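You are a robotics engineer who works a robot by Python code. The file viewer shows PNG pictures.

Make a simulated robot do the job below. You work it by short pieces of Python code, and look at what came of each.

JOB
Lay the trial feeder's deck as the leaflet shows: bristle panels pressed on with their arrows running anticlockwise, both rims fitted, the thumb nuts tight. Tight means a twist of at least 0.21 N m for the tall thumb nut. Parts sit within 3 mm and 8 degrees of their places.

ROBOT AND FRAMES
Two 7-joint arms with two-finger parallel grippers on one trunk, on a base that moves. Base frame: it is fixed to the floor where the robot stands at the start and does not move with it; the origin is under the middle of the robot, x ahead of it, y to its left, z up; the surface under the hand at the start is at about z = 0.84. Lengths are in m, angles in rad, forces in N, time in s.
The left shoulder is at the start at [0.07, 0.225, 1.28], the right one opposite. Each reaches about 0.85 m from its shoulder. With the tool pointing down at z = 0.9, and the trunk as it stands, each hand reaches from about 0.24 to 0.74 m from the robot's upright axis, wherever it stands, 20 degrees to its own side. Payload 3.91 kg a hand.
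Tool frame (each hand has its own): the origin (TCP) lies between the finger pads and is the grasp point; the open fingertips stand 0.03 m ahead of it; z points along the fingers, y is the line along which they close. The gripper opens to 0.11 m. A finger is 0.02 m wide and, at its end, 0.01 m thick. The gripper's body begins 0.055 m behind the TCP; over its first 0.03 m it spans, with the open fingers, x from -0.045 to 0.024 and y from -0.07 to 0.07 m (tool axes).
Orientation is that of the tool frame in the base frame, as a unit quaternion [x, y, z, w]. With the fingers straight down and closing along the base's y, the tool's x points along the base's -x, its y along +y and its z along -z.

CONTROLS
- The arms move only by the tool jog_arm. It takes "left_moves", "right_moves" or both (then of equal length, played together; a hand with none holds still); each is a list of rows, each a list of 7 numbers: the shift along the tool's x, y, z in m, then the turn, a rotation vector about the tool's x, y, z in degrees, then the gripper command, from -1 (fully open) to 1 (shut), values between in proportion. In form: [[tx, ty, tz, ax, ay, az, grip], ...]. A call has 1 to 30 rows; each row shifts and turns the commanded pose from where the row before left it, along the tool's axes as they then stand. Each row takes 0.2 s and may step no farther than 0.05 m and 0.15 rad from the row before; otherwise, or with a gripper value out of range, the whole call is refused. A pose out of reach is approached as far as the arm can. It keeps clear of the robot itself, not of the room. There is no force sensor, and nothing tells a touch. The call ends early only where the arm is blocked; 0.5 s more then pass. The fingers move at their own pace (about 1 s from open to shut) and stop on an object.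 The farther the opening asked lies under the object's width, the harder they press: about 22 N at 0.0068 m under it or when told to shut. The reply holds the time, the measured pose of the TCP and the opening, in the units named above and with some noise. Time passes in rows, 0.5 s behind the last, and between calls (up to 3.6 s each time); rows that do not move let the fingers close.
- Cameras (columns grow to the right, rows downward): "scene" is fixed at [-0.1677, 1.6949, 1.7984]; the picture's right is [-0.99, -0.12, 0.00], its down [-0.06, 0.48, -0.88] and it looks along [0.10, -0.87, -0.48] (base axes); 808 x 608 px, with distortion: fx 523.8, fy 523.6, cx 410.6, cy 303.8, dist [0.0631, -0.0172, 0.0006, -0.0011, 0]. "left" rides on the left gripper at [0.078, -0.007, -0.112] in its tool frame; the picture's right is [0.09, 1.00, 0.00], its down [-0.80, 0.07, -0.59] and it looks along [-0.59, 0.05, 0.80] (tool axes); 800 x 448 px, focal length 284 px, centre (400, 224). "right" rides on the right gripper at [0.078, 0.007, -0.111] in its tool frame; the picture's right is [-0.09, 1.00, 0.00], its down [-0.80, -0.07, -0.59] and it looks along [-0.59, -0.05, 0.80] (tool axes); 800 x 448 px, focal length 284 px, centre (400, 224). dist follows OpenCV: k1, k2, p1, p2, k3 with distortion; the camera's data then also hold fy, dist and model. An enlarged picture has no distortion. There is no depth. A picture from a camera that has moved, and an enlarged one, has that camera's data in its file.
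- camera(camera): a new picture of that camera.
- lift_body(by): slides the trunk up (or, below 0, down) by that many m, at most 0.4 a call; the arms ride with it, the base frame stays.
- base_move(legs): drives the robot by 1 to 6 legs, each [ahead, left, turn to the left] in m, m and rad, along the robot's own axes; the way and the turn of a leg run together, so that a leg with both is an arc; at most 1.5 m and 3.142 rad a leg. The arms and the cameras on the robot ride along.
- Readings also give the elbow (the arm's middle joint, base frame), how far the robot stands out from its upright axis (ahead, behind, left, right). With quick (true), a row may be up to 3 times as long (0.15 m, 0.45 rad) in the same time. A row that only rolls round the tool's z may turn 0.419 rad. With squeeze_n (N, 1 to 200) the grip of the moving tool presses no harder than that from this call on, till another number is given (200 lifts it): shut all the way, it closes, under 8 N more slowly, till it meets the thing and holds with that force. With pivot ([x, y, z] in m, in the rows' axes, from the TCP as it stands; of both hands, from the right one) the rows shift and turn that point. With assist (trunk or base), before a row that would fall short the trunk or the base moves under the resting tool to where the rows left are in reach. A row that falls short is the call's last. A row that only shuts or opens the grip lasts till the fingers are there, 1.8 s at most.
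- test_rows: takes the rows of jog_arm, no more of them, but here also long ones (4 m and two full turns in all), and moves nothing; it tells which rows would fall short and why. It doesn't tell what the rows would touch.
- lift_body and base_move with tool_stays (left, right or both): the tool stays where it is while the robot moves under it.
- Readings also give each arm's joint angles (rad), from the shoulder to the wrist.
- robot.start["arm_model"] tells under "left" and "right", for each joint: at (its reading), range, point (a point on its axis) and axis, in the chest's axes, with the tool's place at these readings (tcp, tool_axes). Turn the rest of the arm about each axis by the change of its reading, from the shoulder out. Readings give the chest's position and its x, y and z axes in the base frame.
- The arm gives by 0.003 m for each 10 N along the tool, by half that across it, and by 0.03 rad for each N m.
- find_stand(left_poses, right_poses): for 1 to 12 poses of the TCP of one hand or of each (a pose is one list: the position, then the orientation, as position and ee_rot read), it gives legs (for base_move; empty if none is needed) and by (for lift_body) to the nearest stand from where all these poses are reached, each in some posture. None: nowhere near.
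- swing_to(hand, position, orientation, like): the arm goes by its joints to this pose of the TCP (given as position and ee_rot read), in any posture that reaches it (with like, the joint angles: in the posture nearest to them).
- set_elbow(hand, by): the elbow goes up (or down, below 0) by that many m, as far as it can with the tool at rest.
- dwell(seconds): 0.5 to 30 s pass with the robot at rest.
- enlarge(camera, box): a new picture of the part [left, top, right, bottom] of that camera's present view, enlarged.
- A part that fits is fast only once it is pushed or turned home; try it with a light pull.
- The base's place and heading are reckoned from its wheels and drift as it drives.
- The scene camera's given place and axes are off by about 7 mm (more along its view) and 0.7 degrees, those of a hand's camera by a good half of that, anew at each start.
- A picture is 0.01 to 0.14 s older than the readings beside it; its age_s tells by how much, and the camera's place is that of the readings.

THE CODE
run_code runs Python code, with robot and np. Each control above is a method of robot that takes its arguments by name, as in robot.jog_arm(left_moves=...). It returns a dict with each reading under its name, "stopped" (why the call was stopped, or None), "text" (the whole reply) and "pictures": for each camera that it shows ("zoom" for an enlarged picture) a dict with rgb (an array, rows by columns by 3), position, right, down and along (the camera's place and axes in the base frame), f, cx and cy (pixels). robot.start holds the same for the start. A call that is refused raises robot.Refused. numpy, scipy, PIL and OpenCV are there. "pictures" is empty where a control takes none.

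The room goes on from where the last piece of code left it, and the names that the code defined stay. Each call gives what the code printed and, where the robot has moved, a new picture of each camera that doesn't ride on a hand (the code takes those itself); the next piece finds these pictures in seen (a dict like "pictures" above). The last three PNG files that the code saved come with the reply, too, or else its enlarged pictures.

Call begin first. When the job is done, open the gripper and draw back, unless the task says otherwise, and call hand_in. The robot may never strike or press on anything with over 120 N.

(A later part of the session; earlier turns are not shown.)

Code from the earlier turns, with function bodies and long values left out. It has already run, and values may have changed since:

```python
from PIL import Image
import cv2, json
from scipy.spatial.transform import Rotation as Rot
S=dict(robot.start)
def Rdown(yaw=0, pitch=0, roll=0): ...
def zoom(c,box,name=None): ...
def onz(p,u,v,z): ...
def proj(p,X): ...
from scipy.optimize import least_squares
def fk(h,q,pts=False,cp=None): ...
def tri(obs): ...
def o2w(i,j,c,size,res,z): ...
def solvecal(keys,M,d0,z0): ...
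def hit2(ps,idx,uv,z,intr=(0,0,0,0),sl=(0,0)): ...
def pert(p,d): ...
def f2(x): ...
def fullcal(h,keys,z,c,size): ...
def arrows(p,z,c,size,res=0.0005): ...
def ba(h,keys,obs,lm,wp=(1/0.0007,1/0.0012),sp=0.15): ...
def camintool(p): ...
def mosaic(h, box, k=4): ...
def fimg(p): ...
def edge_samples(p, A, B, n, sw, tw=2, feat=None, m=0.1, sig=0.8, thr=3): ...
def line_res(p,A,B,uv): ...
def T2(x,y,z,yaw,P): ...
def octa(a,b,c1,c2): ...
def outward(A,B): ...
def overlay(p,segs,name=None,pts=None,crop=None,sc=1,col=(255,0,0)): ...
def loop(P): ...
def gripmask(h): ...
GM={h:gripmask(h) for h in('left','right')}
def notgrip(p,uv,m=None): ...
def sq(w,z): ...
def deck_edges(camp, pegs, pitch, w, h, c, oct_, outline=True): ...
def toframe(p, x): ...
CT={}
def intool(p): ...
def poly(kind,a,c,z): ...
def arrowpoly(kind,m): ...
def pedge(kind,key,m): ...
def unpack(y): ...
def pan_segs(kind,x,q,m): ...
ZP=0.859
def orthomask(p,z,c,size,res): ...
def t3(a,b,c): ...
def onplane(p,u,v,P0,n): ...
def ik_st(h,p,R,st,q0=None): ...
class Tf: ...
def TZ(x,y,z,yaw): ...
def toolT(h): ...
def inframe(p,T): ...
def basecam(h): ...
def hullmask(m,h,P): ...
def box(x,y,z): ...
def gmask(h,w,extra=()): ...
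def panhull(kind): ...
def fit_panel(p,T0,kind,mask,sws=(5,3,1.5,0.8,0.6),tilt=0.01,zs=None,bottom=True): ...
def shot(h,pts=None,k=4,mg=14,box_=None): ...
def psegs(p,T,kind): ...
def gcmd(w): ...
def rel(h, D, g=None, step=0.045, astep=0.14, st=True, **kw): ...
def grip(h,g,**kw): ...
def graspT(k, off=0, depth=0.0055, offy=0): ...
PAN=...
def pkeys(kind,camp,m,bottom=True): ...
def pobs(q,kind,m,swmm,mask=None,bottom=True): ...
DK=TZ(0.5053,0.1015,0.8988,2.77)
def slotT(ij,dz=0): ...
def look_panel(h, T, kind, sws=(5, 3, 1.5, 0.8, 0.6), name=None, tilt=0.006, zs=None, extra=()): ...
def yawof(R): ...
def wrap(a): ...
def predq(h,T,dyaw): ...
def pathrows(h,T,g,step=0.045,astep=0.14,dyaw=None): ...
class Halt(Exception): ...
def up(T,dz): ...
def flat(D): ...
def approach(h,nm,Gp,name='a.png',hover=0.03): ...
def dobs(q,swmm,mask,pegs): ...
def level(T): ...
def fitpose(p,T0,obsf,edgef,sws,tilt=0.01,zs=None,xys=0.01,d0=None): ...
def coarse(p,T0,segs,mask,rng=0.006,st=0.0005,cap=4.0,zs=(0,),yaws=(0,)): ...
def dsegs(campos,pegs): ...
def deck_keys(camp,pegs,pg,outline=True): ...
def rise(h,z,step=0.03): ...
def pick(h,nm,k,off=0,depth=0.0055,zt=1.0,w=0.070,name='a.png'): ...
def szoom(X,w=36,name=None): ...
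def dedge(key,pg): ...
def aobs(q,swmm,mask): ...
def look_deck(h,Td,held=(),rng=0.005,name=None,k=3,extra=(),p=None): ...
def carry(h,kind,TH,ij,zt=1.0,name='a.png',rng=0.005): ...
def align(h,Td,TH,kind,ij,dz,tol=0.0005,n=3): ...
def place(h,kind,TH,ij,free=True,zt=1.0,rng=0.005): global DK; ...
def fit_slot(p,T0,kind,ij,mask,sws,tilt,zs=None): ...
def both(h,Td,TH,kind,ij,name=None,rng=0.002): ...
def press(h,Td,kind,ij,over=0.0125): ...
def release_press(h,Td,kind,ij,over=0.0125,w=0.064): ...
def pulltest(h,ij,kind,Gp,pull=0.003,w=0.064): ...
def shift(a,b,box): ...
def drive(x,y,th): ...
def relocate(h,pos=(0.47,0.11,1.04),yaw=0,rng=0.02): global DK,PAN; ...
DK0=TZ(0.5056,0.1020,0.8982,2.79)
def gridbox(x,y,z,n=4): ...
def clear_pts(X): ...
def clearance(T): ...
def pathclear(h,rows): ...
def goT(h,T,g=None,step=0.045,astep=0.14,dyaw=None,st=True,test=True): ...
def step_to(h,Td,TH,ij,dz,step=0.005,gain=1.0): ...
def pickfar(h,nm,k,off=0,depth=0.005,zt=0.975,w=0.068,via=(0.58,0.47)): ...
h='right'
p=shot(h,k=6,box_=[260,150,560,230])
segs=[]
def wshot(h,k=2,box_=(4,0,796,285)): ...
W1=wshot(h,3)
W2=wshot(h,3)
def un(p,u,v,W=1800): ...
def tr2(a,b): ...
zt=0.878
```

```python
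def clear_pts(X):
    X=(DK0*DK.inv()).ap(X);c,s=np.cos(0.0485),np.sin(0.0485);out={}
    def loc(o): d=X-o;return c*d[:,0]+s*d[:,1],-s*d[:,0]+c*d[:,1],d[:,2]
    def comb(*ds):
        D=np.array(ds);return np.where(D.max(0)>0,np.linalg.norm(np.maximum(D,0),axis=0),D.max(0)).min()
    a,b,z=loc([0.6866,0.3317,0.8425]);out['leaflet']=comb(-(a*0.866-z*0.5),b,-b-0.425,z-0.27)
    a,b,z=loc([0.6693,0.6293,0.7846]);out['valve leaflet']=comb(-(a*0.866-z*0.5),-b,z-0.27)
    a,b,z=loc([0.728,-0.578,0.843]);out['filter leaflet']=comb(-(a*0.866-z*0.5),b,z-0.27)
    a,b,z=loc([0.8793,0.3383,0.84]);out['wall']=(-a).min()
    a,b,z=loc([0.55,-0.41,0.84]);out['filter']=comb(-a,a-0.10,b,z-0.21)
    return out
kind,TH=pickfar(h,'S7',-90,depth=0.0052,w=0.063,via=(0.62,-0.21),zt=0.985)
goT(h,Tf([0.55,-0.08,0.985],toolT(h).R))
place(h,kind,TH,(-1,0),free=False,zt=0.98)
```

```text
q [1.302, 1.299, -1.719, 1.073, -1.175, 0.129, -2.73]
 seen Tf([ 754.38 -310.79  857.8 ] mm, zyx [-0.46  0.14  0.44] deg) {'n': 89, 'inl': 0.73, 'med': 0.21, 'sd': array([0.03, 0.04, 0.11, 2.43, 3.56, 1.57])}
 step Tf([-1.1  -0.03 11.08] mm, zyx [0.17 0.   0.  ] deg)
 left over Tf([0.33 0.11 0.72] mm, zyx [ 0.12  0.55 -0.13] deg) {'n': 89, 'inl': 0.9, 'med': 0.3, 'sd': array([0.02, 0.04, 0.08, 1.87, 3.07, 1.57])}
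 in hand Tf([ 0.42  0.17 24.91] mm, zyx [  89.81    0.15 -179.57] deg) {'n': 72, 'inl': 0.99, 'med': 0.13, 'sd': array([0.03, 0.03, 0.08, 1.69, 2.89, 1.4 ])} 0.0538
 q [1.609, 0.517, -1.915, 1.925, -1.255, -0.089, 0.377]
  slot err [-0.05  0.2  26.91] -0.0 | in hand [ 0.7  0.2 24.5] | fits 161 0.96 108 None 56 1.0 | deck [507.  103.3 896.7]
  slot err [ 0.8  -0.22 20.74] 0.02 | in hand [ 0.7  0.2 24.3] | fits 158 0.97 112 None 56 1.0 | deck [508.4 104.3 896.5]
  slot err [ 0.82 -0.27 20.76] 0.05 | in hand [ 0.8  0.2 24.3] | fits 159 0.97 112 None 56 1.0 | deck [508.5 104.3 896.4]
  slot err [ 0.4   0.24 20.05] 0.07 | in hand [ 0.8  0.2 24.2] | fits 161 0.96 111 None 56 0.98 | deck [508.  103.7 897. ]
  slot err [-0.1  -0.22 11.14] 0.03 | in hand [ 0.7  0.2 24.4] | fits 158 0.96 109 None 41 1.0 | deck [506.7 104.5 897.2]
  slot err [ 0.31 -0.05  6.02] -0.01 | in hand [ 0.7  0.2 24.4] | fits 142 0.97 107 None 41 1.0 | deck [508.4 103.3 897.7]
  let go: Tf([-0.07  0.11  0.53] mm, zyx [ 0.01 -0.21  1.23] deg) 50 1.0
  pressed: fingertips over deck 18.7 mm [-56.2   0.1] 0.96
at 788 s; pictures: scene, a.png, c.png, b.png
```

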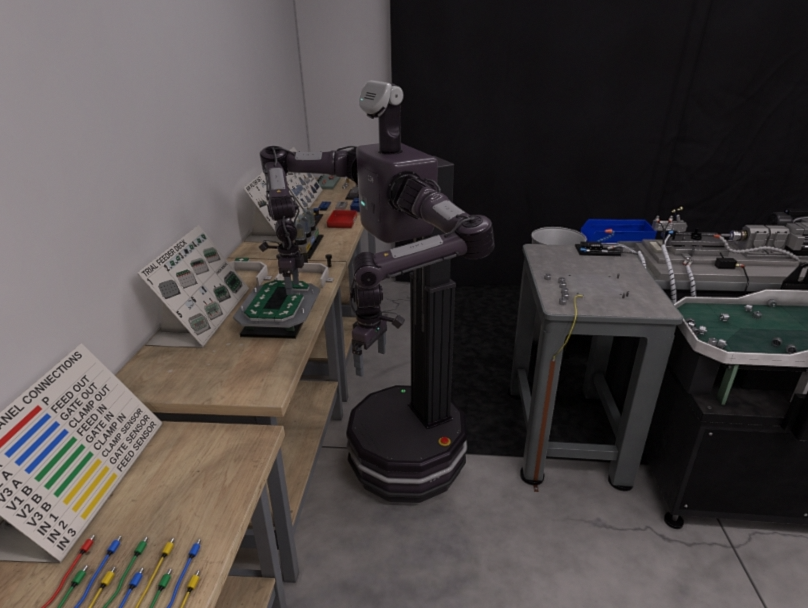

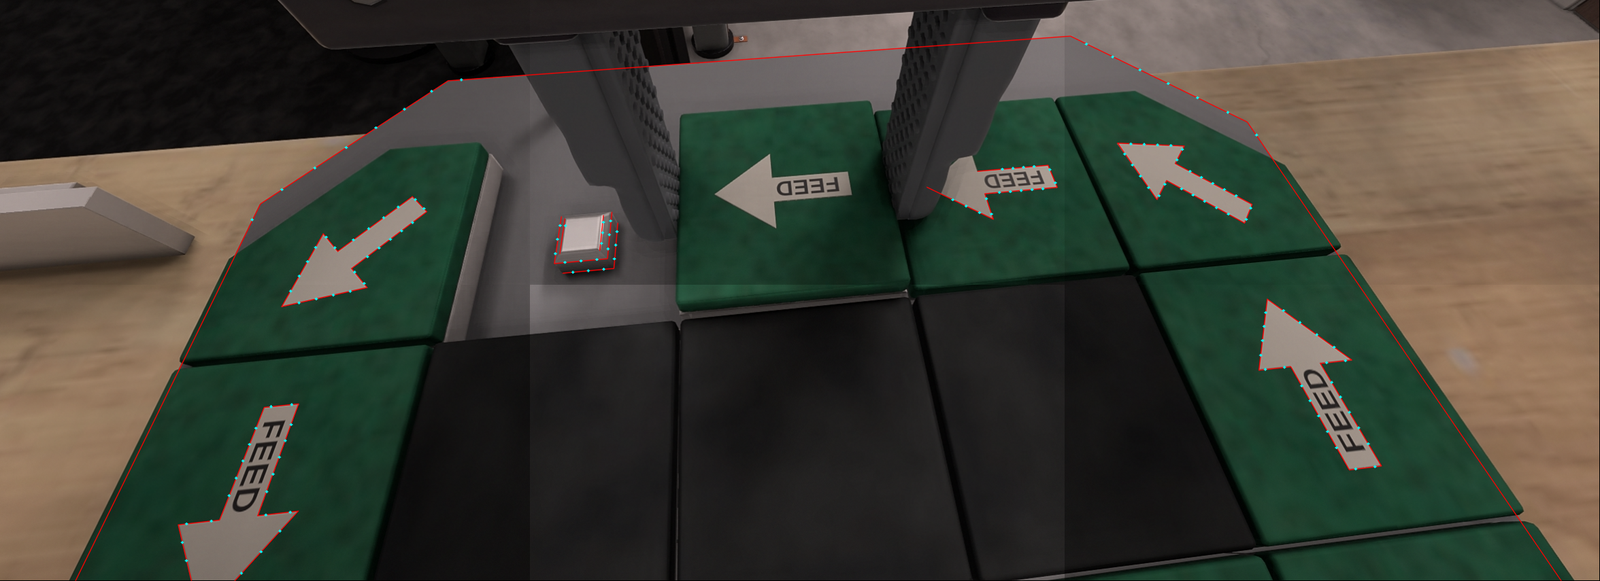

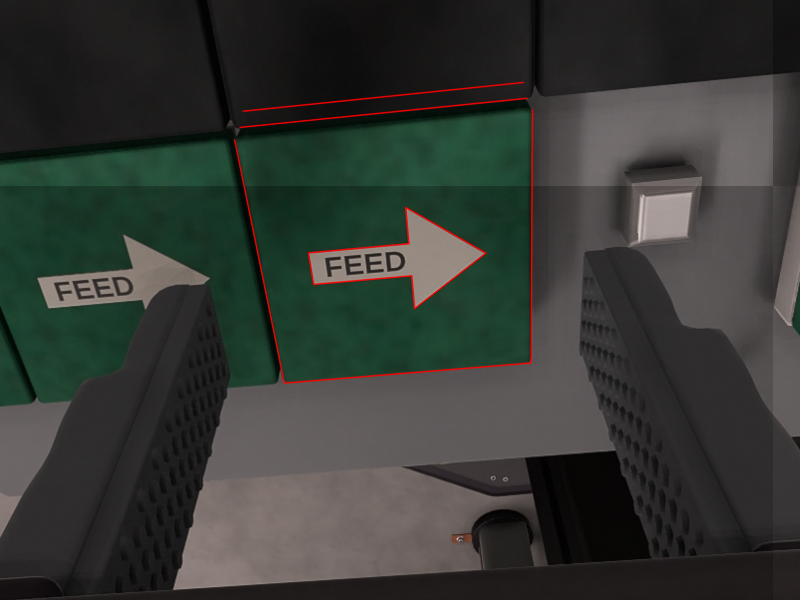

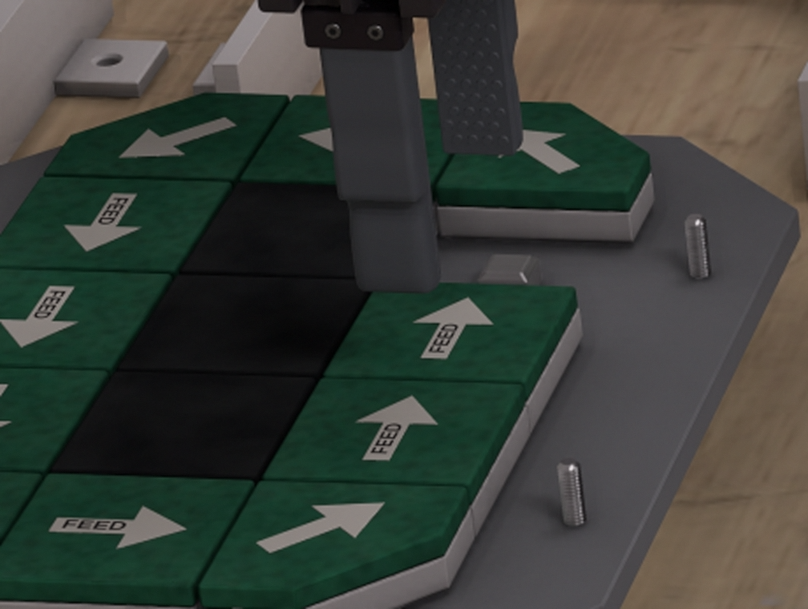

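```python
CT['right']['position']=CT['right']['position']+[0.0003,0,-0.0006]
T=PAN['S8'][1]*graspT(90,-0.008,0.005)
for dz in(0,0.09): print({k:round(v*1000) for k,v in clearance(up(T,dz)).items()})
q,e=predq(h,T,0);print(q,e,fk(h,q,True)[2])
q,e=predq(h,DK*slotT((-1,-1))*graspT(90,-0.008,0.005),0);print(q,e)
rise(h,0.985);goT(h,Tf([0.55,-0.08,0.985],toolT(h).R))
kind,TH=pickfar(h,'S8',90,off=-0.008,depth=0.0052,w=0.066,via=(0.62,-0.21),zt=0.985)
goT(h,Tf([0.55,-0.08,0.985],toolT(h).R))
place(h,kind,TH,(-1,-1),free=False,zt=0.98)
```

```text
{'leaflet': 163, 'valve leaflet': 886, 'filter leaflet': 178, 'wall': 35, 'filter': 68}
{'leaflet': 163, 'valve leaflet': 886, 'filter leaflet': 179, 'wall': 35, 'filter': 70}
[ 1.333   0.8528 -2.3878  0.4397 -0.8298  0.7517  2.0172] 0.0005900764658412803 [[ 0.2142 -0.1438  1.319 ]
 [ 0.2538 -0.2016  1.3188]
 [ 0.3396 -0.2249  1.3048]
 [ 0.5401 -0.268   1.2556]
 [ 0.7959 -0.2792  1.1289]
 [ 0.8233 -0.3224  1.074 ]
 [ 0.8232 -0.3224  1.019 ]]
[ 1.6077  0.6396 -2.029   2.0352 -1.1668 -0.1613  3.4785] 2.399545098476827e-05
 q [1.356, 0.915, -2.11, 0.433, -1.086, 0.559, 1.756]
 seen Tf([ 830.23 -319.76  859.13] mm, zyx [-83.27  -0.05  -0.72] deg) {'n': 89, 'inl': 0.85, 'med': 0.33, 'sd': array([0.03, 0.07, 0.16, 2.94, 4.04, 1.98])}
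 step Tf([-0.7  -0.54 10.63] mm, zyx [0.27 0.   0.  ] deg)
 left over Tf([ 0.41 -0.49  0.37] mm, zyx [ 0.24  0.63 -0.12] deg) {'n': 89, 'inl': 0.84, 'med': 0.14, 'sd': array([0.02, 0.04, 0.07, 1.44, 2.59, 1.4 ])}
 in hand Tf([-7.2   0.28 25.55] mm, zyx [-90.25   0.16 179.79] deg) {'n': 72, 'inl': 0.93, 'med': 0.21, 'sd': array([0.03, 0.06, 0.11, 1.96, 3.78, 2.19])} 0.054
 q [1.756, 0.639, -2.114, 2.115, -1.124, -0.094, -2.74]
  slot err [ 0.48  0.08 26.18] -0.09 | in hand [-7.1  0.3 25.6] | fits 113 0.96 87 None 38 1.0 | deck [507.4 104.7 898.4]
  slot err [ 0.82 -0.34 20.43] -0.09 | in hand [-7.1  0.3 25.6] | fits 104 0.98 82 None 37 1.0 | deck [508.3 104.  898.7]
  slot err [ 0.8  -0.37 20.47] -0.09 | in hand [-7.1  0.3 25.6] | fits 104 0.98 82 None 37 1.0 | deck [508.3 104.  898.7]
  slot err [-0.53 -0.01 20.88] -0.1 | in hand [-7.1  0.3 25.6] | fits 106 0.96 82 None 37 1.0 | deck [507.3 104.2 897.3]
  slot err [-0.21  0.31 10.98] -0.11 | in hand [-7.1  0.3 25.6] | fits 90 0.99 70 None 37 1.0 | deck [506.7 104.2 898.1]
  slot err [0.09 0.59 4.07] -0.1 | in hand [-7.1  0.3 25.7] | fits 81 1.0 65 None 37 1.0 | deck [507.  103.3 898.9]
  let go: Tf([ 0.13  0.17 -0.6 ] mm, zyx [0.13 0.   0.05] deg) 37 1.0
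  pressed: fingertips over deck 18.1 mm [-56.  -55.5] 0.95
at 843 s; pictures: scene, a.png, c.png, b.png
```

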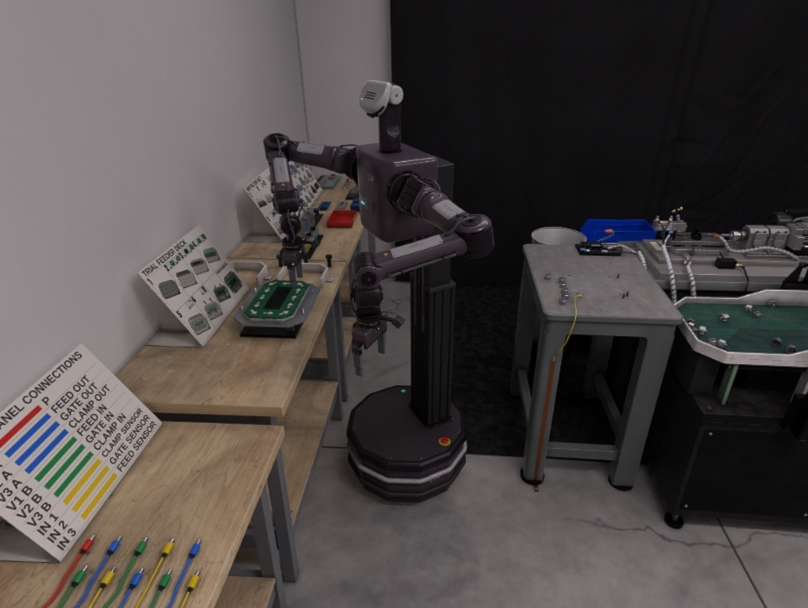

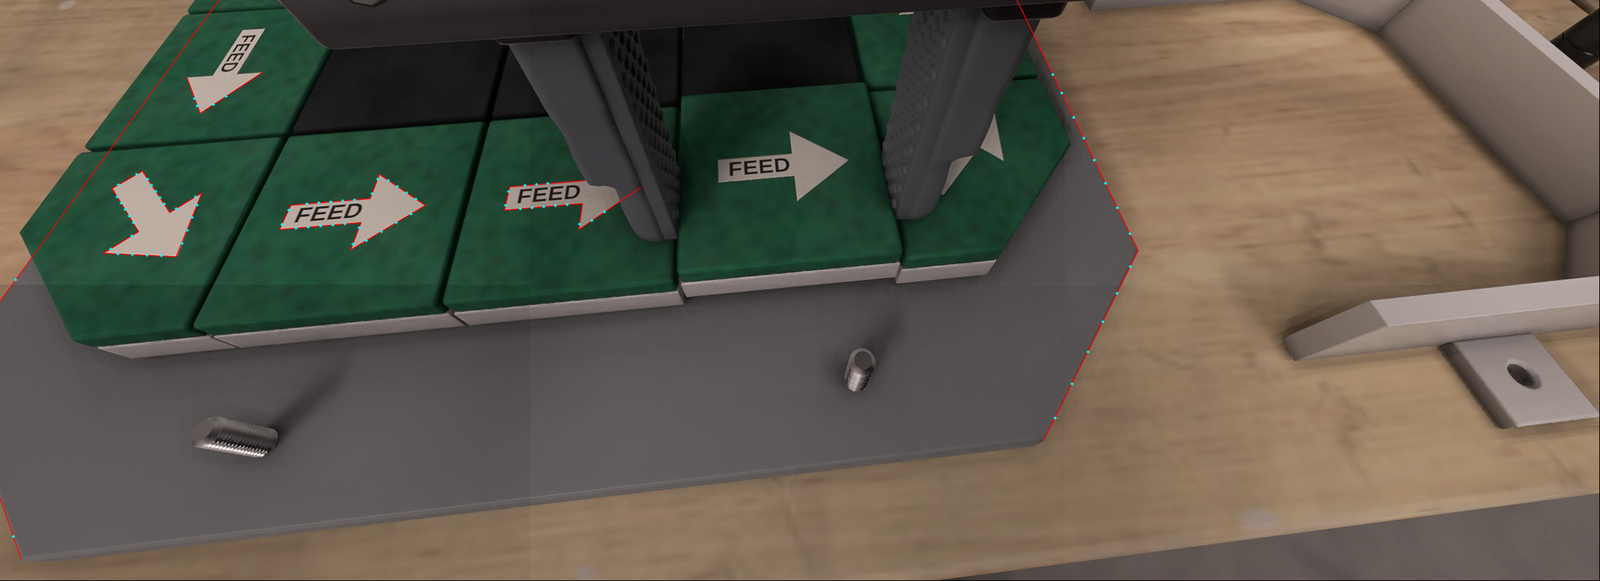

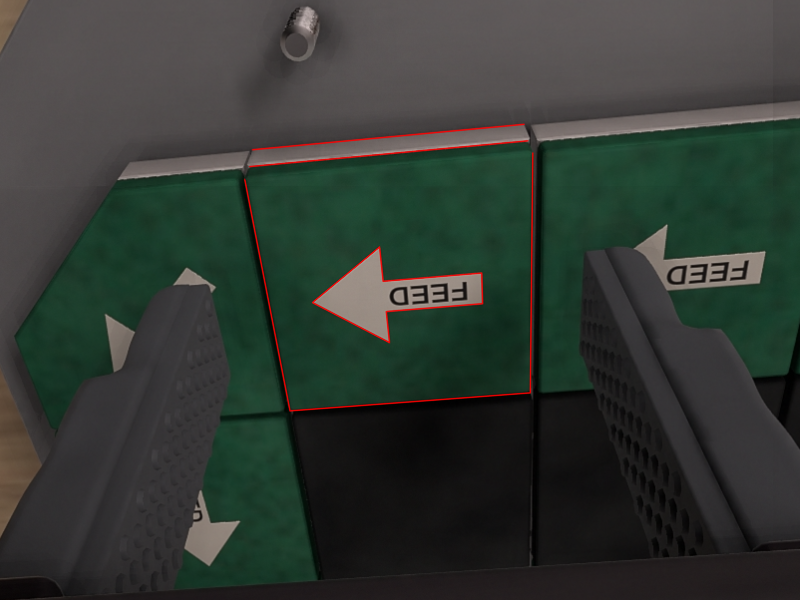

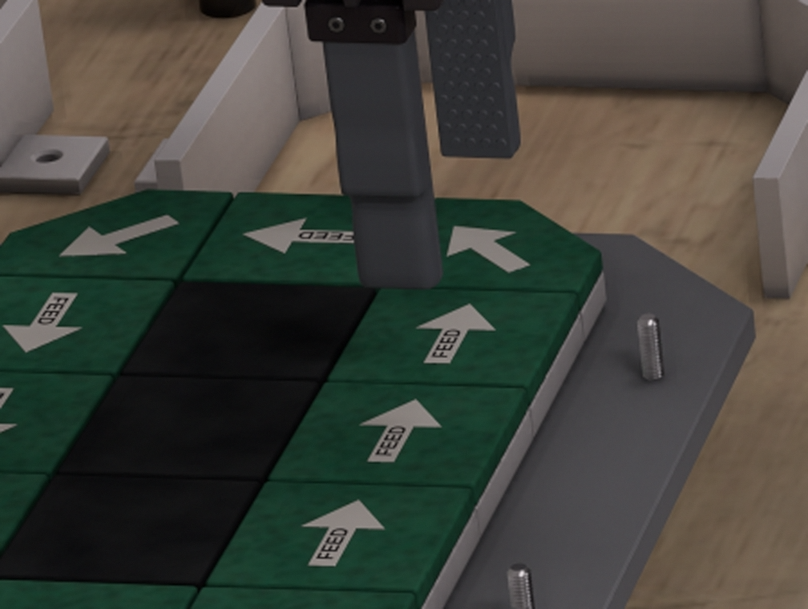

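```python
rise(h,1.0);goT(h,Tf([0.5,-0.12,1.02],Rdown(93)),g=1.0)
BOXD=[238,274,320,336]
zA=zoom('scene',BOXD)
order=[(i,j) for j in(-2,-1,0,1,2) for i in((-1,0,1) if j%2==0 else (1,0,-1))]
for n,ij in enumerate(order):
    c=(DK*slotT(ij)).p
    if n==0: goT(h,Tf(c+[0,0,0.06],Rdown(93)))
    goT(h,Tf(c+[0,0,0.0298+0.012],Rdown(93)),step=0.02,test=(n%3==0))
    r=rel(h,TZ(0,0,0.012+0.0135,0),step=0.004);z_=S[h+'_position'][2]
    if r['stopped']: raise Halt('stopped')
    rel(h,TZ(0,0,-0.012-0.0135,0),step=0.01);print(ij,round((z_-0.0298-DK.p[2])*1000,1),end='; ')
rise(h,1.0);goT(h,Tf([0.5,-0.12,1.02],Rdown(93)),g=1.0)
zB=zoom('scene',BOXD)
Image.fromarray(np.hstack([zB['rgb'],np.clip(128+4*(zB['rgb'].astype(int)-zA['rgb']),0,255).astype(np.uint8)])).save('b.png')
```

```text
(-1, -2) 17.8; (0, -2) 17.8; (1, -2) 17.9; (1, -1) 17.9; (0, -1) 18.0; (-1, -1) 17.9; (-1, 0) 17.3; (0, 0) 17.8; (1, 0) 17.8; (1, 1) 18.4; (0, 1) 18.0; (-1, 1) 17.3; (-1, 2) 17.2; (0, 2) 17.3; (1, 2) 18.0;
at 938 s; pictures: scene, b.png
```

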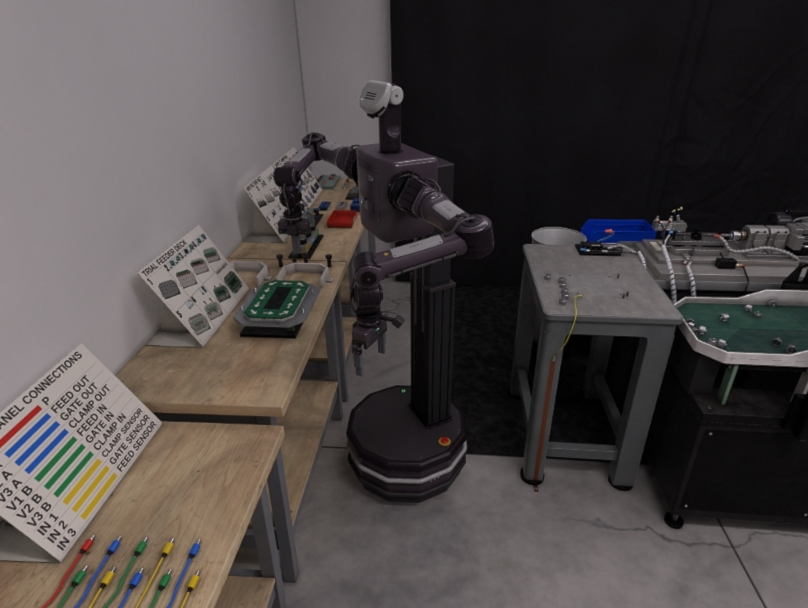

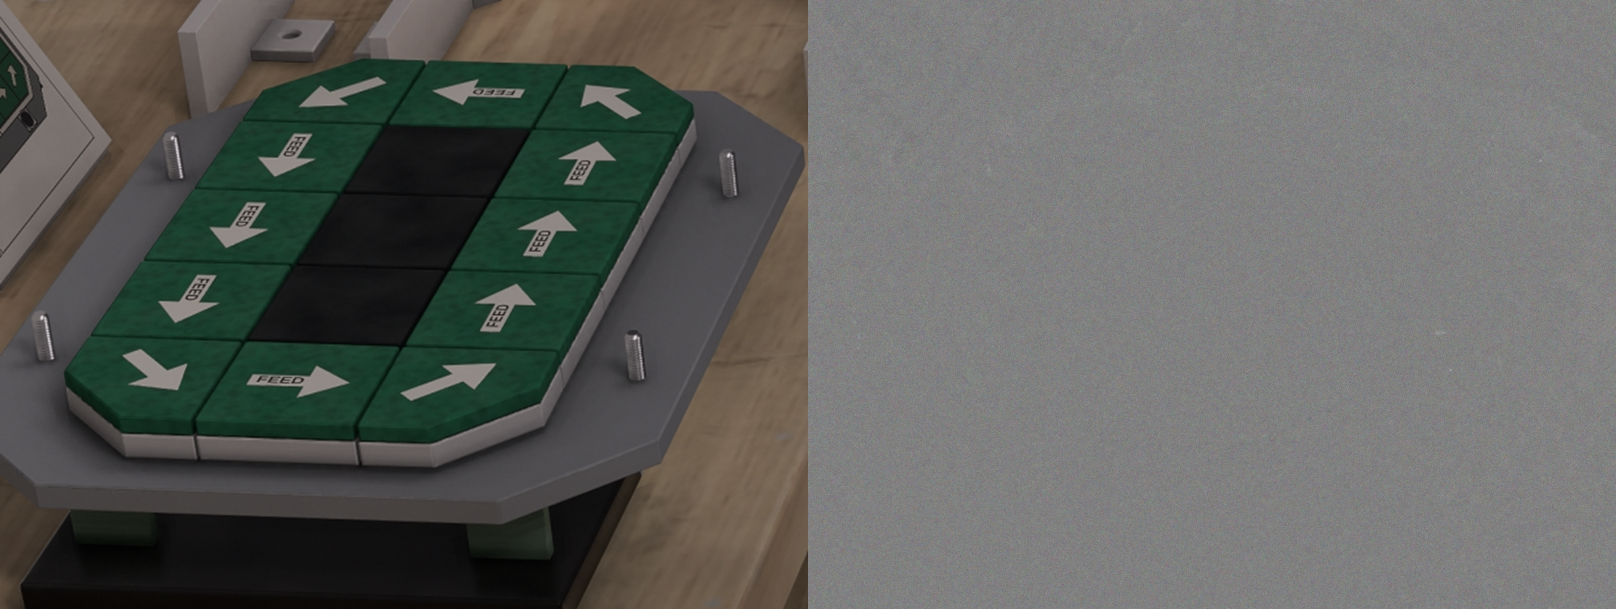

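```python
RV=[]
for pos,yw in(((0.52,-0.22,1.0),93),((0.54,-0.2,1.01),180),((0.52,-0.17,1.0),270),((0.47,-0.2,1.0),3)):
    goT(h,Tf(pos,Rdown(yw)),g=-1.0);RV.append(wshot(h,3));print(S['right_joint angles'])
Image.fromarray(np.vstack([p['rgb'][::-1,::-1] for p in RV])).resize((1400,2015),Image.LANCZOS).save('a.png')
```

```text
[1.799, 1.806, -1.984, 2.272, -1.454, -0.159, 1.018]
[1.555, 1.682, -1.742, 2.227, -1.422, -0.12, -0.429]
[1.433, 1.6, -1.663, 2.281, -1.389, -0.141, -1.876]
[1.47, 1.787, -1.742, 2.457, -1.384, -0.194, 2.773]
at 955 s; pictures: scene
```

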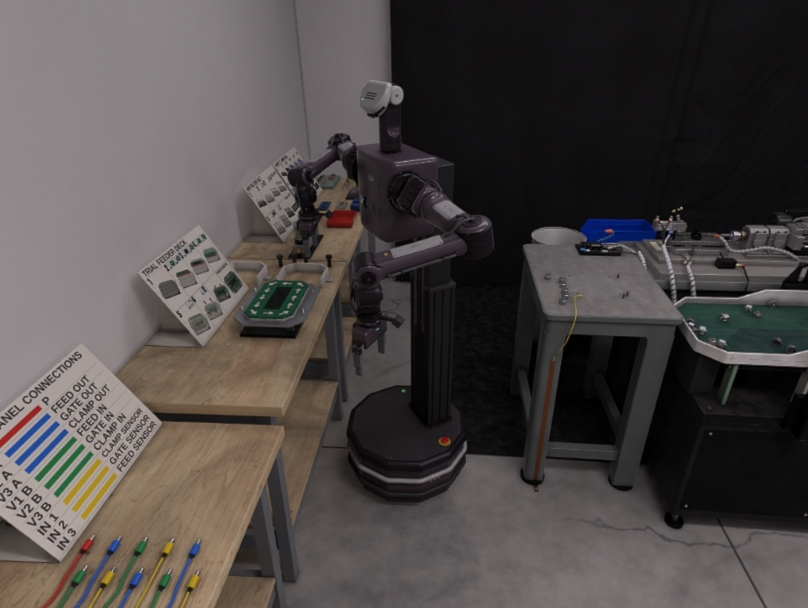

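```python
# ai,bi,ci,t,H,e, lug: yl,wl,xl,tl, hole xh,r
RM=np.array([84.7,140.7,30.8,8,39,0.3,70,14.8,119.5,6,105,4.2])/1000
def rimpolys(m):
    ai,bi,ci,t,H,e=m[:6];ao,bo,co=ai+t,bi+t,ci+t*(2-2**0.5)
    I=np.array([[-ai,-e],[-ai,-bi+ci],[-ai+ci,-bi],[ai-ci,-bi],[ai,-bi+ci],[ai,-e]]);O=np.array([[-ao,-e],[-ao,-bo+co],[-ao+co,-bo],[ao-co,-bo],[ao,-bo+co],[ao,-e]])
    return I,O
def z3(P,z): return np.r_[P,z]
def redge(key,m):
    I,O=rimpolys(m);H=m[4];yl,wl,xl,tl,xh,r=m[6:12];ao=m[0]+m[3];k=key[0]
    if k in('it','ot','ib','ob'):
        P=I if k[0]=='i' else O;z=H if k[1]=='t' else 0;return z3(P[key[1]],z),z3(P[key[1]+1],z)
    if k=='et': return z3(I[key[1]],H),z3(O[key[1]],H)
    if k in('iv','ov'): P=(I if k[0]=='i' else O)[key[1]];return z3(P,0.002),z3(P,H)
    s=key[1]
    if k=='l':
        Q=[(s*ao,-yl+wl),(s*xl,-yl+wl),(s*xl,-yl-wl),(s*ao,-yl-wl)];return z3(Q[key[2]],tl),z3(Q[key[2]+1],tl)
    if k=='h':
        a=key[2]*np.pi/6;c=np.array([s*xh+r*np.cos(a),-yl+r*np.sin(a),tl]);d=np.array([-np.sin(a),np.cos(a),0])*0.0007;return c-d,c+d
def rimprisms(m):
    I,O=rimpolys(m);yl,wl,xl,tl=m[6:10];ao=m[0]+m[3]
    P=[(np.array([I[j],I[j+1],O[j+1],O[j]]),0,m[4]) for j in range(5)]
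    P+=[(np.array([(s*ao,-yl+wl),(s*xl,-yl+wl),(s*xl,-yl-wl),(s*ao,-yl-wl)]),0,tl) for s in(1,-1)]
    return P
def hidden(c,X,prisms,eps=0.0002):
    X=np.atleast_2d(X);hid=np.zeros(len(X),bool);D=c-X
    for Q,z0,z1 in prisms:
        cen=Q.mean(0);N=[];B=[]
        for i in range(len(Q)):
            t=Q[(i+1)%len(Q)]-Q[i];n=np.array([t[1],-t[0],0])/np.linalg.norm(t)
            if n[:2]@(cen-Q[i])>0: n=-n
            N.append(n);B.append(n[:2]@Q[i]-eps)
        N=np.array(N+[[0,0,1],[0,0,-1]]);B=np.array(B+[z1-eps,-z0-eps])
        num=B-X@N.T;den=D@N.T
        with np.errstate(divide='ignore',invalid='ignore'): t=num/den
        lo=np.where(den<0,t,0).max(1).clip(0);hi=np.where(den>0,t,1).min(1).clip(max=1);hid|=lo<hi
    return hid
def rimkeys(c,m,bottom=True):
    K=[(k,j) for k in('it','ot') for j in range(5)]+[('et',0),('et',5)]+[(k,j) for k in('iv','ov') for j in(0,5)]
    if bottom: K+=[(k,j) for k in('ib','ob') for j in range(5)]
    K+=[('l',s,j) for s in(1,-1) for j in range(3)]+[('h',s,j) for s in(1,-1) for j in range(12)]
    return K
def pieces(A,B,L=0.012):
    n=max(1,int(round(np.linalg.norm(B-A)/L)));return [(A+(B-A)*i/n,A+(B-A)*(i+1)/n) for i in range(n)]
def rimsegs(q,m,bottom=True,occ=()):
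    out=[];pr=rimprisms(m)+list(occ);c=q['position']
    for key in rimkeys(c,m,bottom):
        A,B=redge(key,m)
        if key[0]!='h': A,B=A+(B-A)*0.001/np.linalg.norm(B-A),B-(B-A)*0.001/np.linalg.norm(B-A)
        ps=pieces(A,B);X=np.array([[a,(a+b)/2,b] for a,b in ps]);hd=hidden(c,X.reshape(-1,3),pr).reshape(-1,3).any(1)
        if key[0] in('ib','ob','iv','ov'):
            # the face must be seen at a good angle
            if key[0][1]=='b':
                n=outward(A,B)*(1 if key[0][0]=='o' else -1)
                if (c-A)@n<0.15*c[2]: continue
        for (a,b),h_ in zip(ps,hd):
            if not h_ and min((a-c)@q['along'],(b-c)@q['along'])>0.03: out.append((key,a,b))
    return out
def robs(q,m,swmm,mask,bottom=True,occ=()):
    ob={}
    for key,a,b in rimsegs(q,m,bottom,occ):
        if key[0]=='h' and swmm>1.6: continue
        sw=max(2,int(swmm*q['f']/np.linalg.norm(q['position']-a)/1000))
        e=edge_samples(q,a,b,1 if key[0]=='h' else 2,sw,thr=2.5,m=0.5 if key[0]=='h' else 0.25,tw=1 if key[0]=='h' else 3,sig=1.0)
        if len(e): e=e[notgrip(q,e,mask)]
        if len(e): ob.setdefault(key,[]).append(e)
    return [(k,np.concatenate(v)) for k,v in ob.items()]
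def rimover(p,T,m,name=None,bottom=True,mask=None,occ=()):
    q=inframe(p,T);fimg(q);ob=robs(q,m,0.6,GM[p['hand']] if mask is None else mask,bottom,occ)
    im=overlay(q,[s[1:] for s in rimsegs(q,m,bottom,occ)],pts=np.concatenate([e for _,e in ob]) if ob else None)[::-1,::-1]
    if name: Image.fromarray(im).resize((1800,int(im.shape[0]*1800/im.shape[1])),Image.LANCZOS).save(name)
    return im
a=onz(W2,*un(W2,919,232),0.883);b=onz(W2,*un(W2,1014,299),0.883);c=onz(W2,*un(W2,1118,647),0.883);print(a,b,c)
yw=np.degrees(np.arctan2(*(b-c)[[1,0]]));print(yw)
RN=TZ(*(b-Rot.from_euler('z',yw,degrees=True).apply([RM[0]-RM[2],-RM[1],0]))[:2],0.844,yw);print(RN)
Image.fromarray(np.vstack([rimover(p,RN,RM) for p in RV])).resize((1400,2015),Image.LANCZOS).save('a.png')
```

```text
[ 0.6026 -0.2348  0.883 ] [ 0.572  -0.2661  0.883 ] [ 0.4706 -0.2741  0.883 ]
4.516932877973327
Tf([ 507.14 -130.09  844.  ] mm, zyx [4.52 0.   0.  ] deg)
at 955 s; pictures: none, as the robot has not moved
```

```python
def lres(q,A,B,U):
    n=np.cross(A-q['position'],B-q['position']);a=n@q['right'];b=n@q['down']
    return (a*(U[:,0]-q['cx'])+b*(U[:,1]-q['cy'])+n@q['along']*q['f'])/np.hypot(a,b)
PSr=RV+[W2]
for p in PSr: fimg(p)
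y=np.r_[RM,np.zeros(6*len(PSr))];RM0=RM.copy()
for sw in(3,2,1.5,1,0.6,0.5):
    OB=[robs(inframe(p,RN.d(y[12+6*n:18+6*n])),y[:12],sw,GM['right']) for n,p in enumerate(PSr)]
    keys=list({k for ob in OB for k,e in ob});IDX=[np.concatenate([[keys.index(k)]*len(e) for k,e in ob]) for ob in OB];UU=[np.concatenate([e for k,e in ob]) for ob in OB]
    def f(y):
        E=np.array([redge(k,y[:12]) for k in keys]);r=[]
        for n,p in enumerate(PSr): r.append(lres(inframe(p,RN.d(y[12+6*n:18+6*n])),E[IDX[n],0],E[IDX[n],1],UU[n])/(0.5*max(1,sw)))
        D=y[12:].reshape(-1,6);Dm=D.mean(0)*[1,1,1,0,0,1]
        return np.concatenate(r+[(y[:12]-RM0)/np.r_[[0.002]*5,0.00005,[0.002]*6],np.tile(((D-Dm)*([500]*3+[200]*3)).ravel(),2),np.tile([(y[10]-0.105)/0.0003],4)])
    s=least_squares(f,y,loss='soft_l1' if sw>1.1 else 'cauchy',x_scale=0.001,max_nfev=12);y=s.x;print(y[:12]*1000,np.median(np.abs(s.fun))*0.5)
print(y[12:].reshape(-1,6)*1000);RM=y[:12].copy()
ims=[rimover(p,RN.d(y[12+6*n:18+6*n]),RM) for n,p in enumerate(PSr)]
Image.fromarray(np.vstack(ims[:2])).resize((1800,1295),Image.LANCZOS).save('a.png');Image.fromarray(np.vstack(ims[2:4])).resize((1800,1295),Image.LANCZOS).save('b.png')
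```

```text
[ 84.8149 139.887   30.7382   8.08    38.3159   0.2988  70.9677  14.3161 118.9534   4.9745 105.       4.2   ] 0.4291066022848833
[ 84.7862 139.6367  30.1124   7.8649  38.5021   0.2974  69.8626  15.08   119.2307   4.5044 105.       4.2   ] 0.32961078549901024
[ 84.2173 139.0244  29.8882   7.7416  38.6128   0.3014  68.8106  14.8076 118.6163   4.6478 105.0376   3.9253] 0.1456223751839962
[ 84.1313 138.9181  29.811    7.694   38.6748   0.3012  68.5165  14.7122 118.4041   4.856  105.0388   4.0665] 0.15839966935410518
[ 84.1498 138.9419  29.8243   7.7     38.6791   0.3012  68.5032  14.6855 118.4117   4.8926 105.0382   4.091 ] 0.15910376039568558
[ 84.152  138.9461  29.825    7.7001  38.6795   0.3012  68.502   14.6814 118.4133   4.8959 105.0381   4.0939] 0.1576803813381226
[[  2.641   -0.194    0.2347  -2.5929  -2.1281 -30.8729]
 [  2.3407   1.0489   1.5912   0.6405  -0.6426 -29.6354]
 [  3.3575   2.0659   0.7456  -0.9909  -2.3457 -30.2088]
 [  2.4739  -0.2852  -0.2882  -1.5878  -1.5819 -31.279 ]
 [  2.848    0.2728   1.7214  -0.6007  -1.4427 -28.8874]]
at 955 s; pictures: a.png, b.png
```

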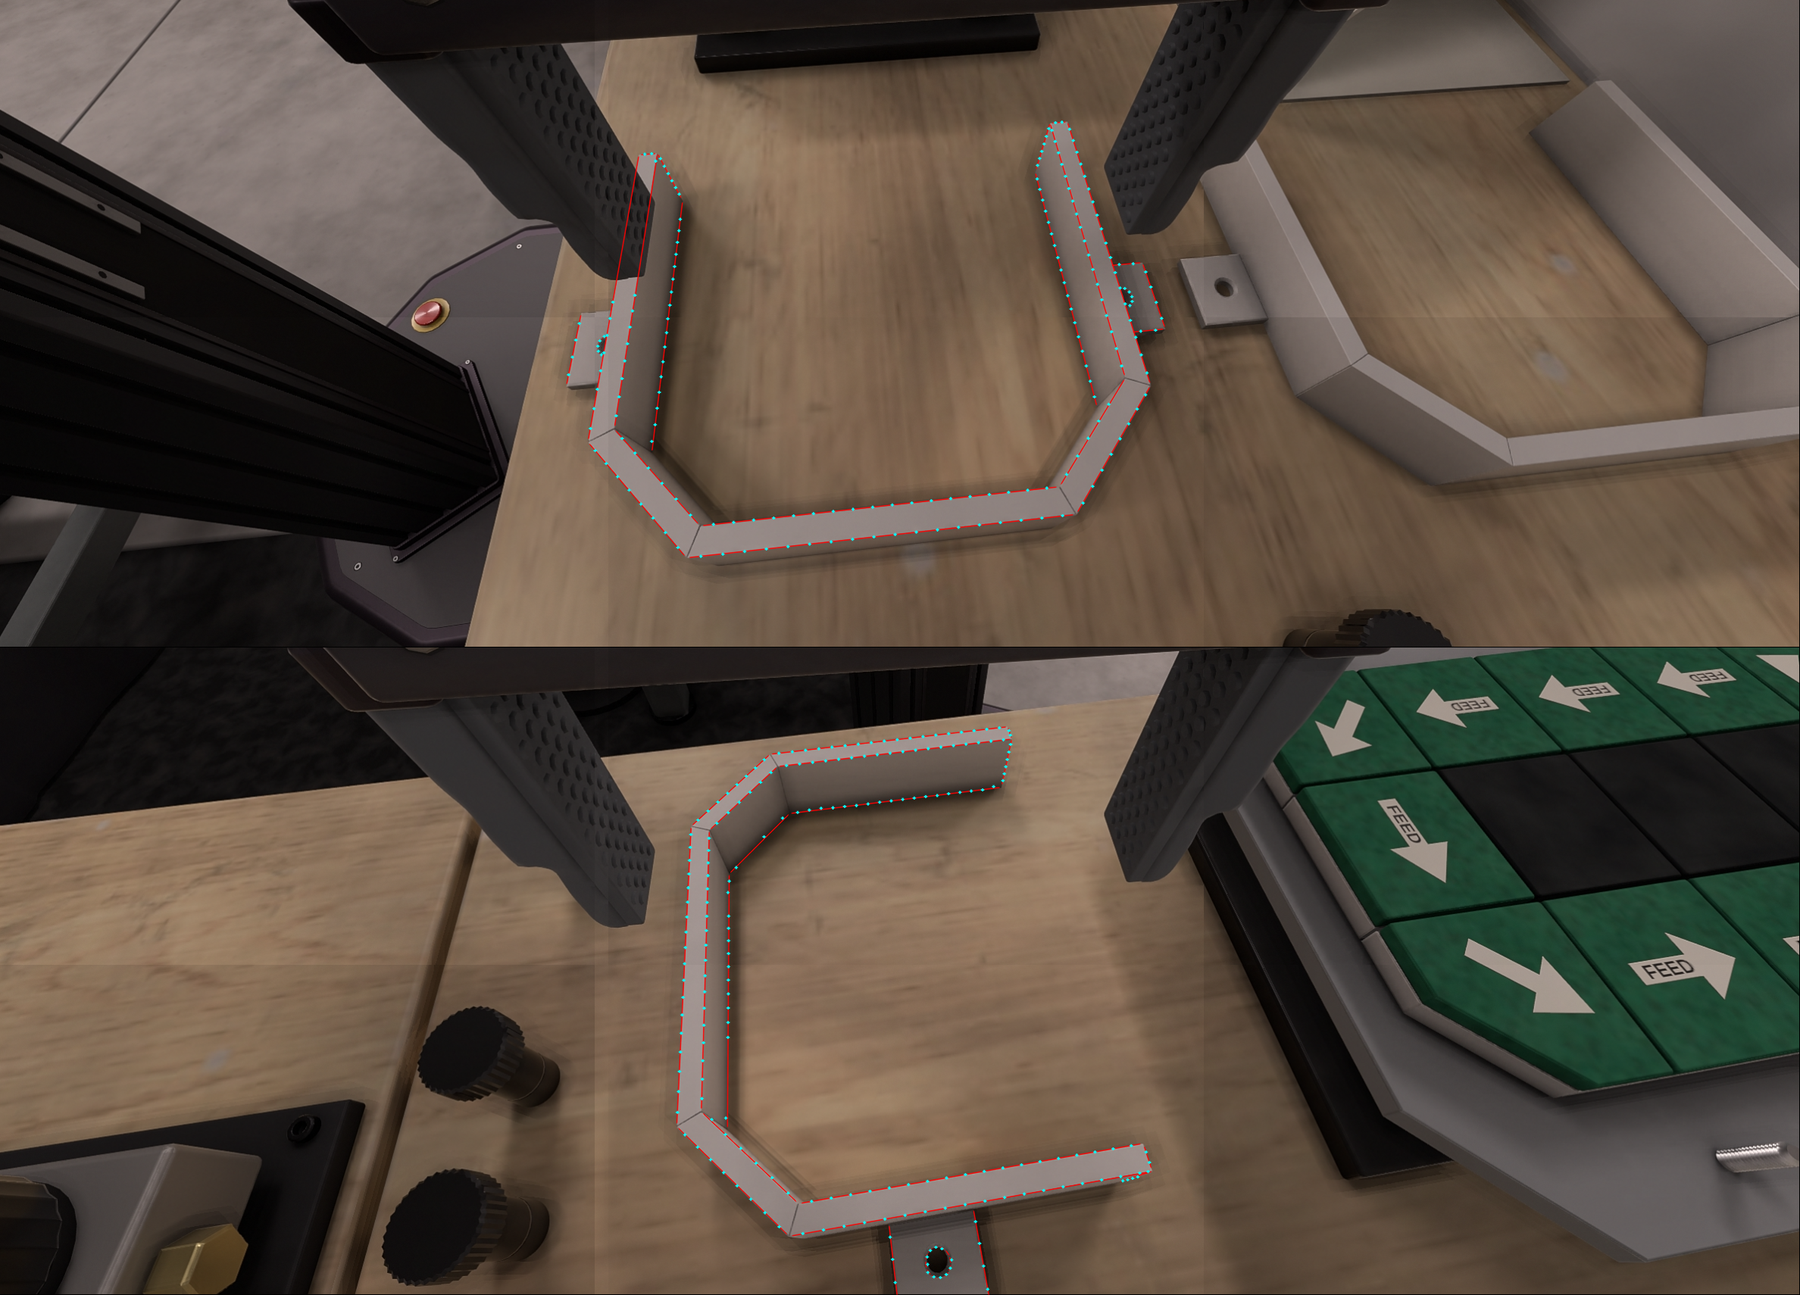

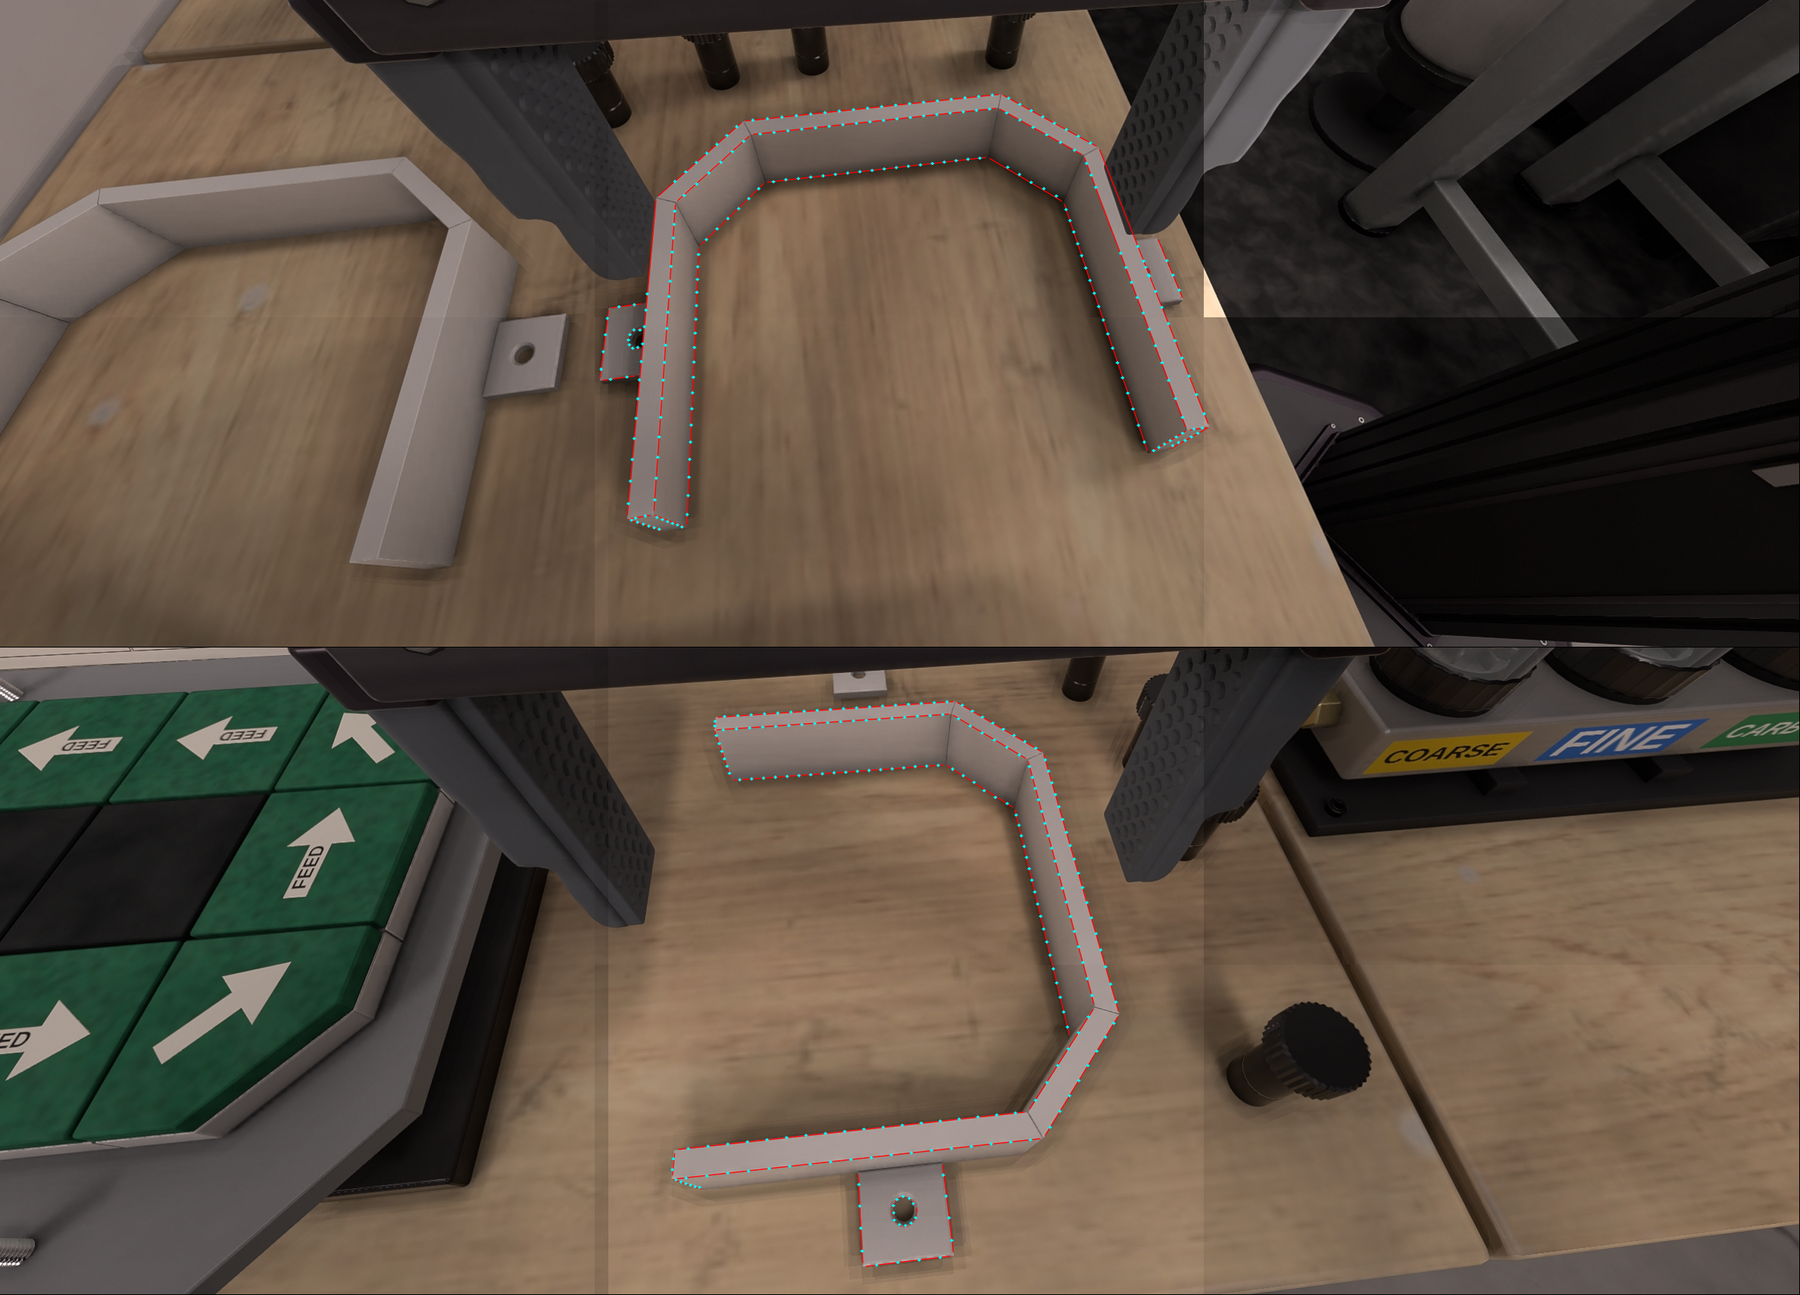

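```python
RN=RN.d(y[12:].reshape(-1,6).mean(0)*[1,1,1,0,0,1]);print(RN)
DV=[]
for pos,yw in(((0.5,-0.02,1.0),93),((0.53,0.1,1.0),183),((0.5,0.15,1.0),273),((0.45,0.1,1.0),363)):
    goT(h,Tf(pos,Rdown(yw)),g=-1.0);Td,info,p=look_deck(h,toolT(h).inv()*DK,rng=0.004);DV.append(inframe(p,Td));print(S['right_joint angles'],toolT(h)*Td,info['inl'])
ST=np.array([0.106,0.070,0.019,0.003,0.002])
def studsegs(c,sx,sy,st):
    o=np.array([sx*st[0],sy*st[1],0]);d=(c-o)[:2];d/=np.linalg.norm(d);n=np.array([-d[1],d[0],0]);S_=[]
    for s_ in(1,-1): S_.append((o+s_*st[3]*n+[0,0,0.003],o+s_*st[3]*n+[0,0,st[2]-0.003]))
    for a in np.arange(12)*np.pi/6:
        cc=o+[st[4]*np.cos(a),st[4]*np.sin(a),st[2]];t=np.array([-np.sin(a),np.cos(a),0])*0.0005;S_.append((cc-t,cc+t))
    return S_
def studcrops(st):
    C=[]
    for q in DV:
        for sx in(1,-1):
            for sy in(1,-1):
                X=np.array([sx*st[0],sy*st[1],0.01]);u=proj(q,X)
                if (X-q['position'])@q['along']>0.03 and 40<u[0]<q['rgb'].shape[1]-40 and 40<u[1]<q['rgb'].shape[0]-40 and notgrip(q,u[None])[0]:
                    l,t=int(u[0])-60,int(u[1])-60;qq=dict(q,cx=q['cx']-l,cy=q['cy']-t);qq['rgb']=cv2.getRectSubPix(q['rgb'],(120,120),(l+59.5,t+59.5))
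                    C.append(overlay(qq,studsegs(q['position'],sx,sy,st),sc=3))
    while len(C)%4: C.append(C[0]*0)
    Image.fromarray(np.vstack([np.hstack(C[i:i+4]) for i in range(0,len(C),4)])).save('a.png')
studcrops(ST)
```

```text
Tf([ 509.82 -129.29  844.8 ] mm, zyx [2.79 0.   0.  ] deg)
[1.698, 0.998, -1.92, 2.166, -1.326, -0.084, 1.695] Tf([508.77 102.63 897.32] mm, zyx [ 2.8  -0.09 -0.24] deg) 0.91
[1.778, 0.574, -2.012, 1.791, -1.21, 0.098, 0.175] Tf([508.01 104.7  898.37] mm, zyx [2.82 0.02 0.1 ] deg) 0.96
[1.899, 0.332, -2.169, 1.735, -1.045, 0.23, -1.225] Tf([508.38 103.66 898.05] mm, zyx [2.82 0.11 0.09] deg) 0.94
[2.065, 0.349, -2.327, 2.042, -0.862, 0.169, -2.587] Tf([506.93 103.64 897.8 ] mm, zyx [2.86 0.36 0.03] deg) 1.0
at 969 s; pictures: scene, a.png
```

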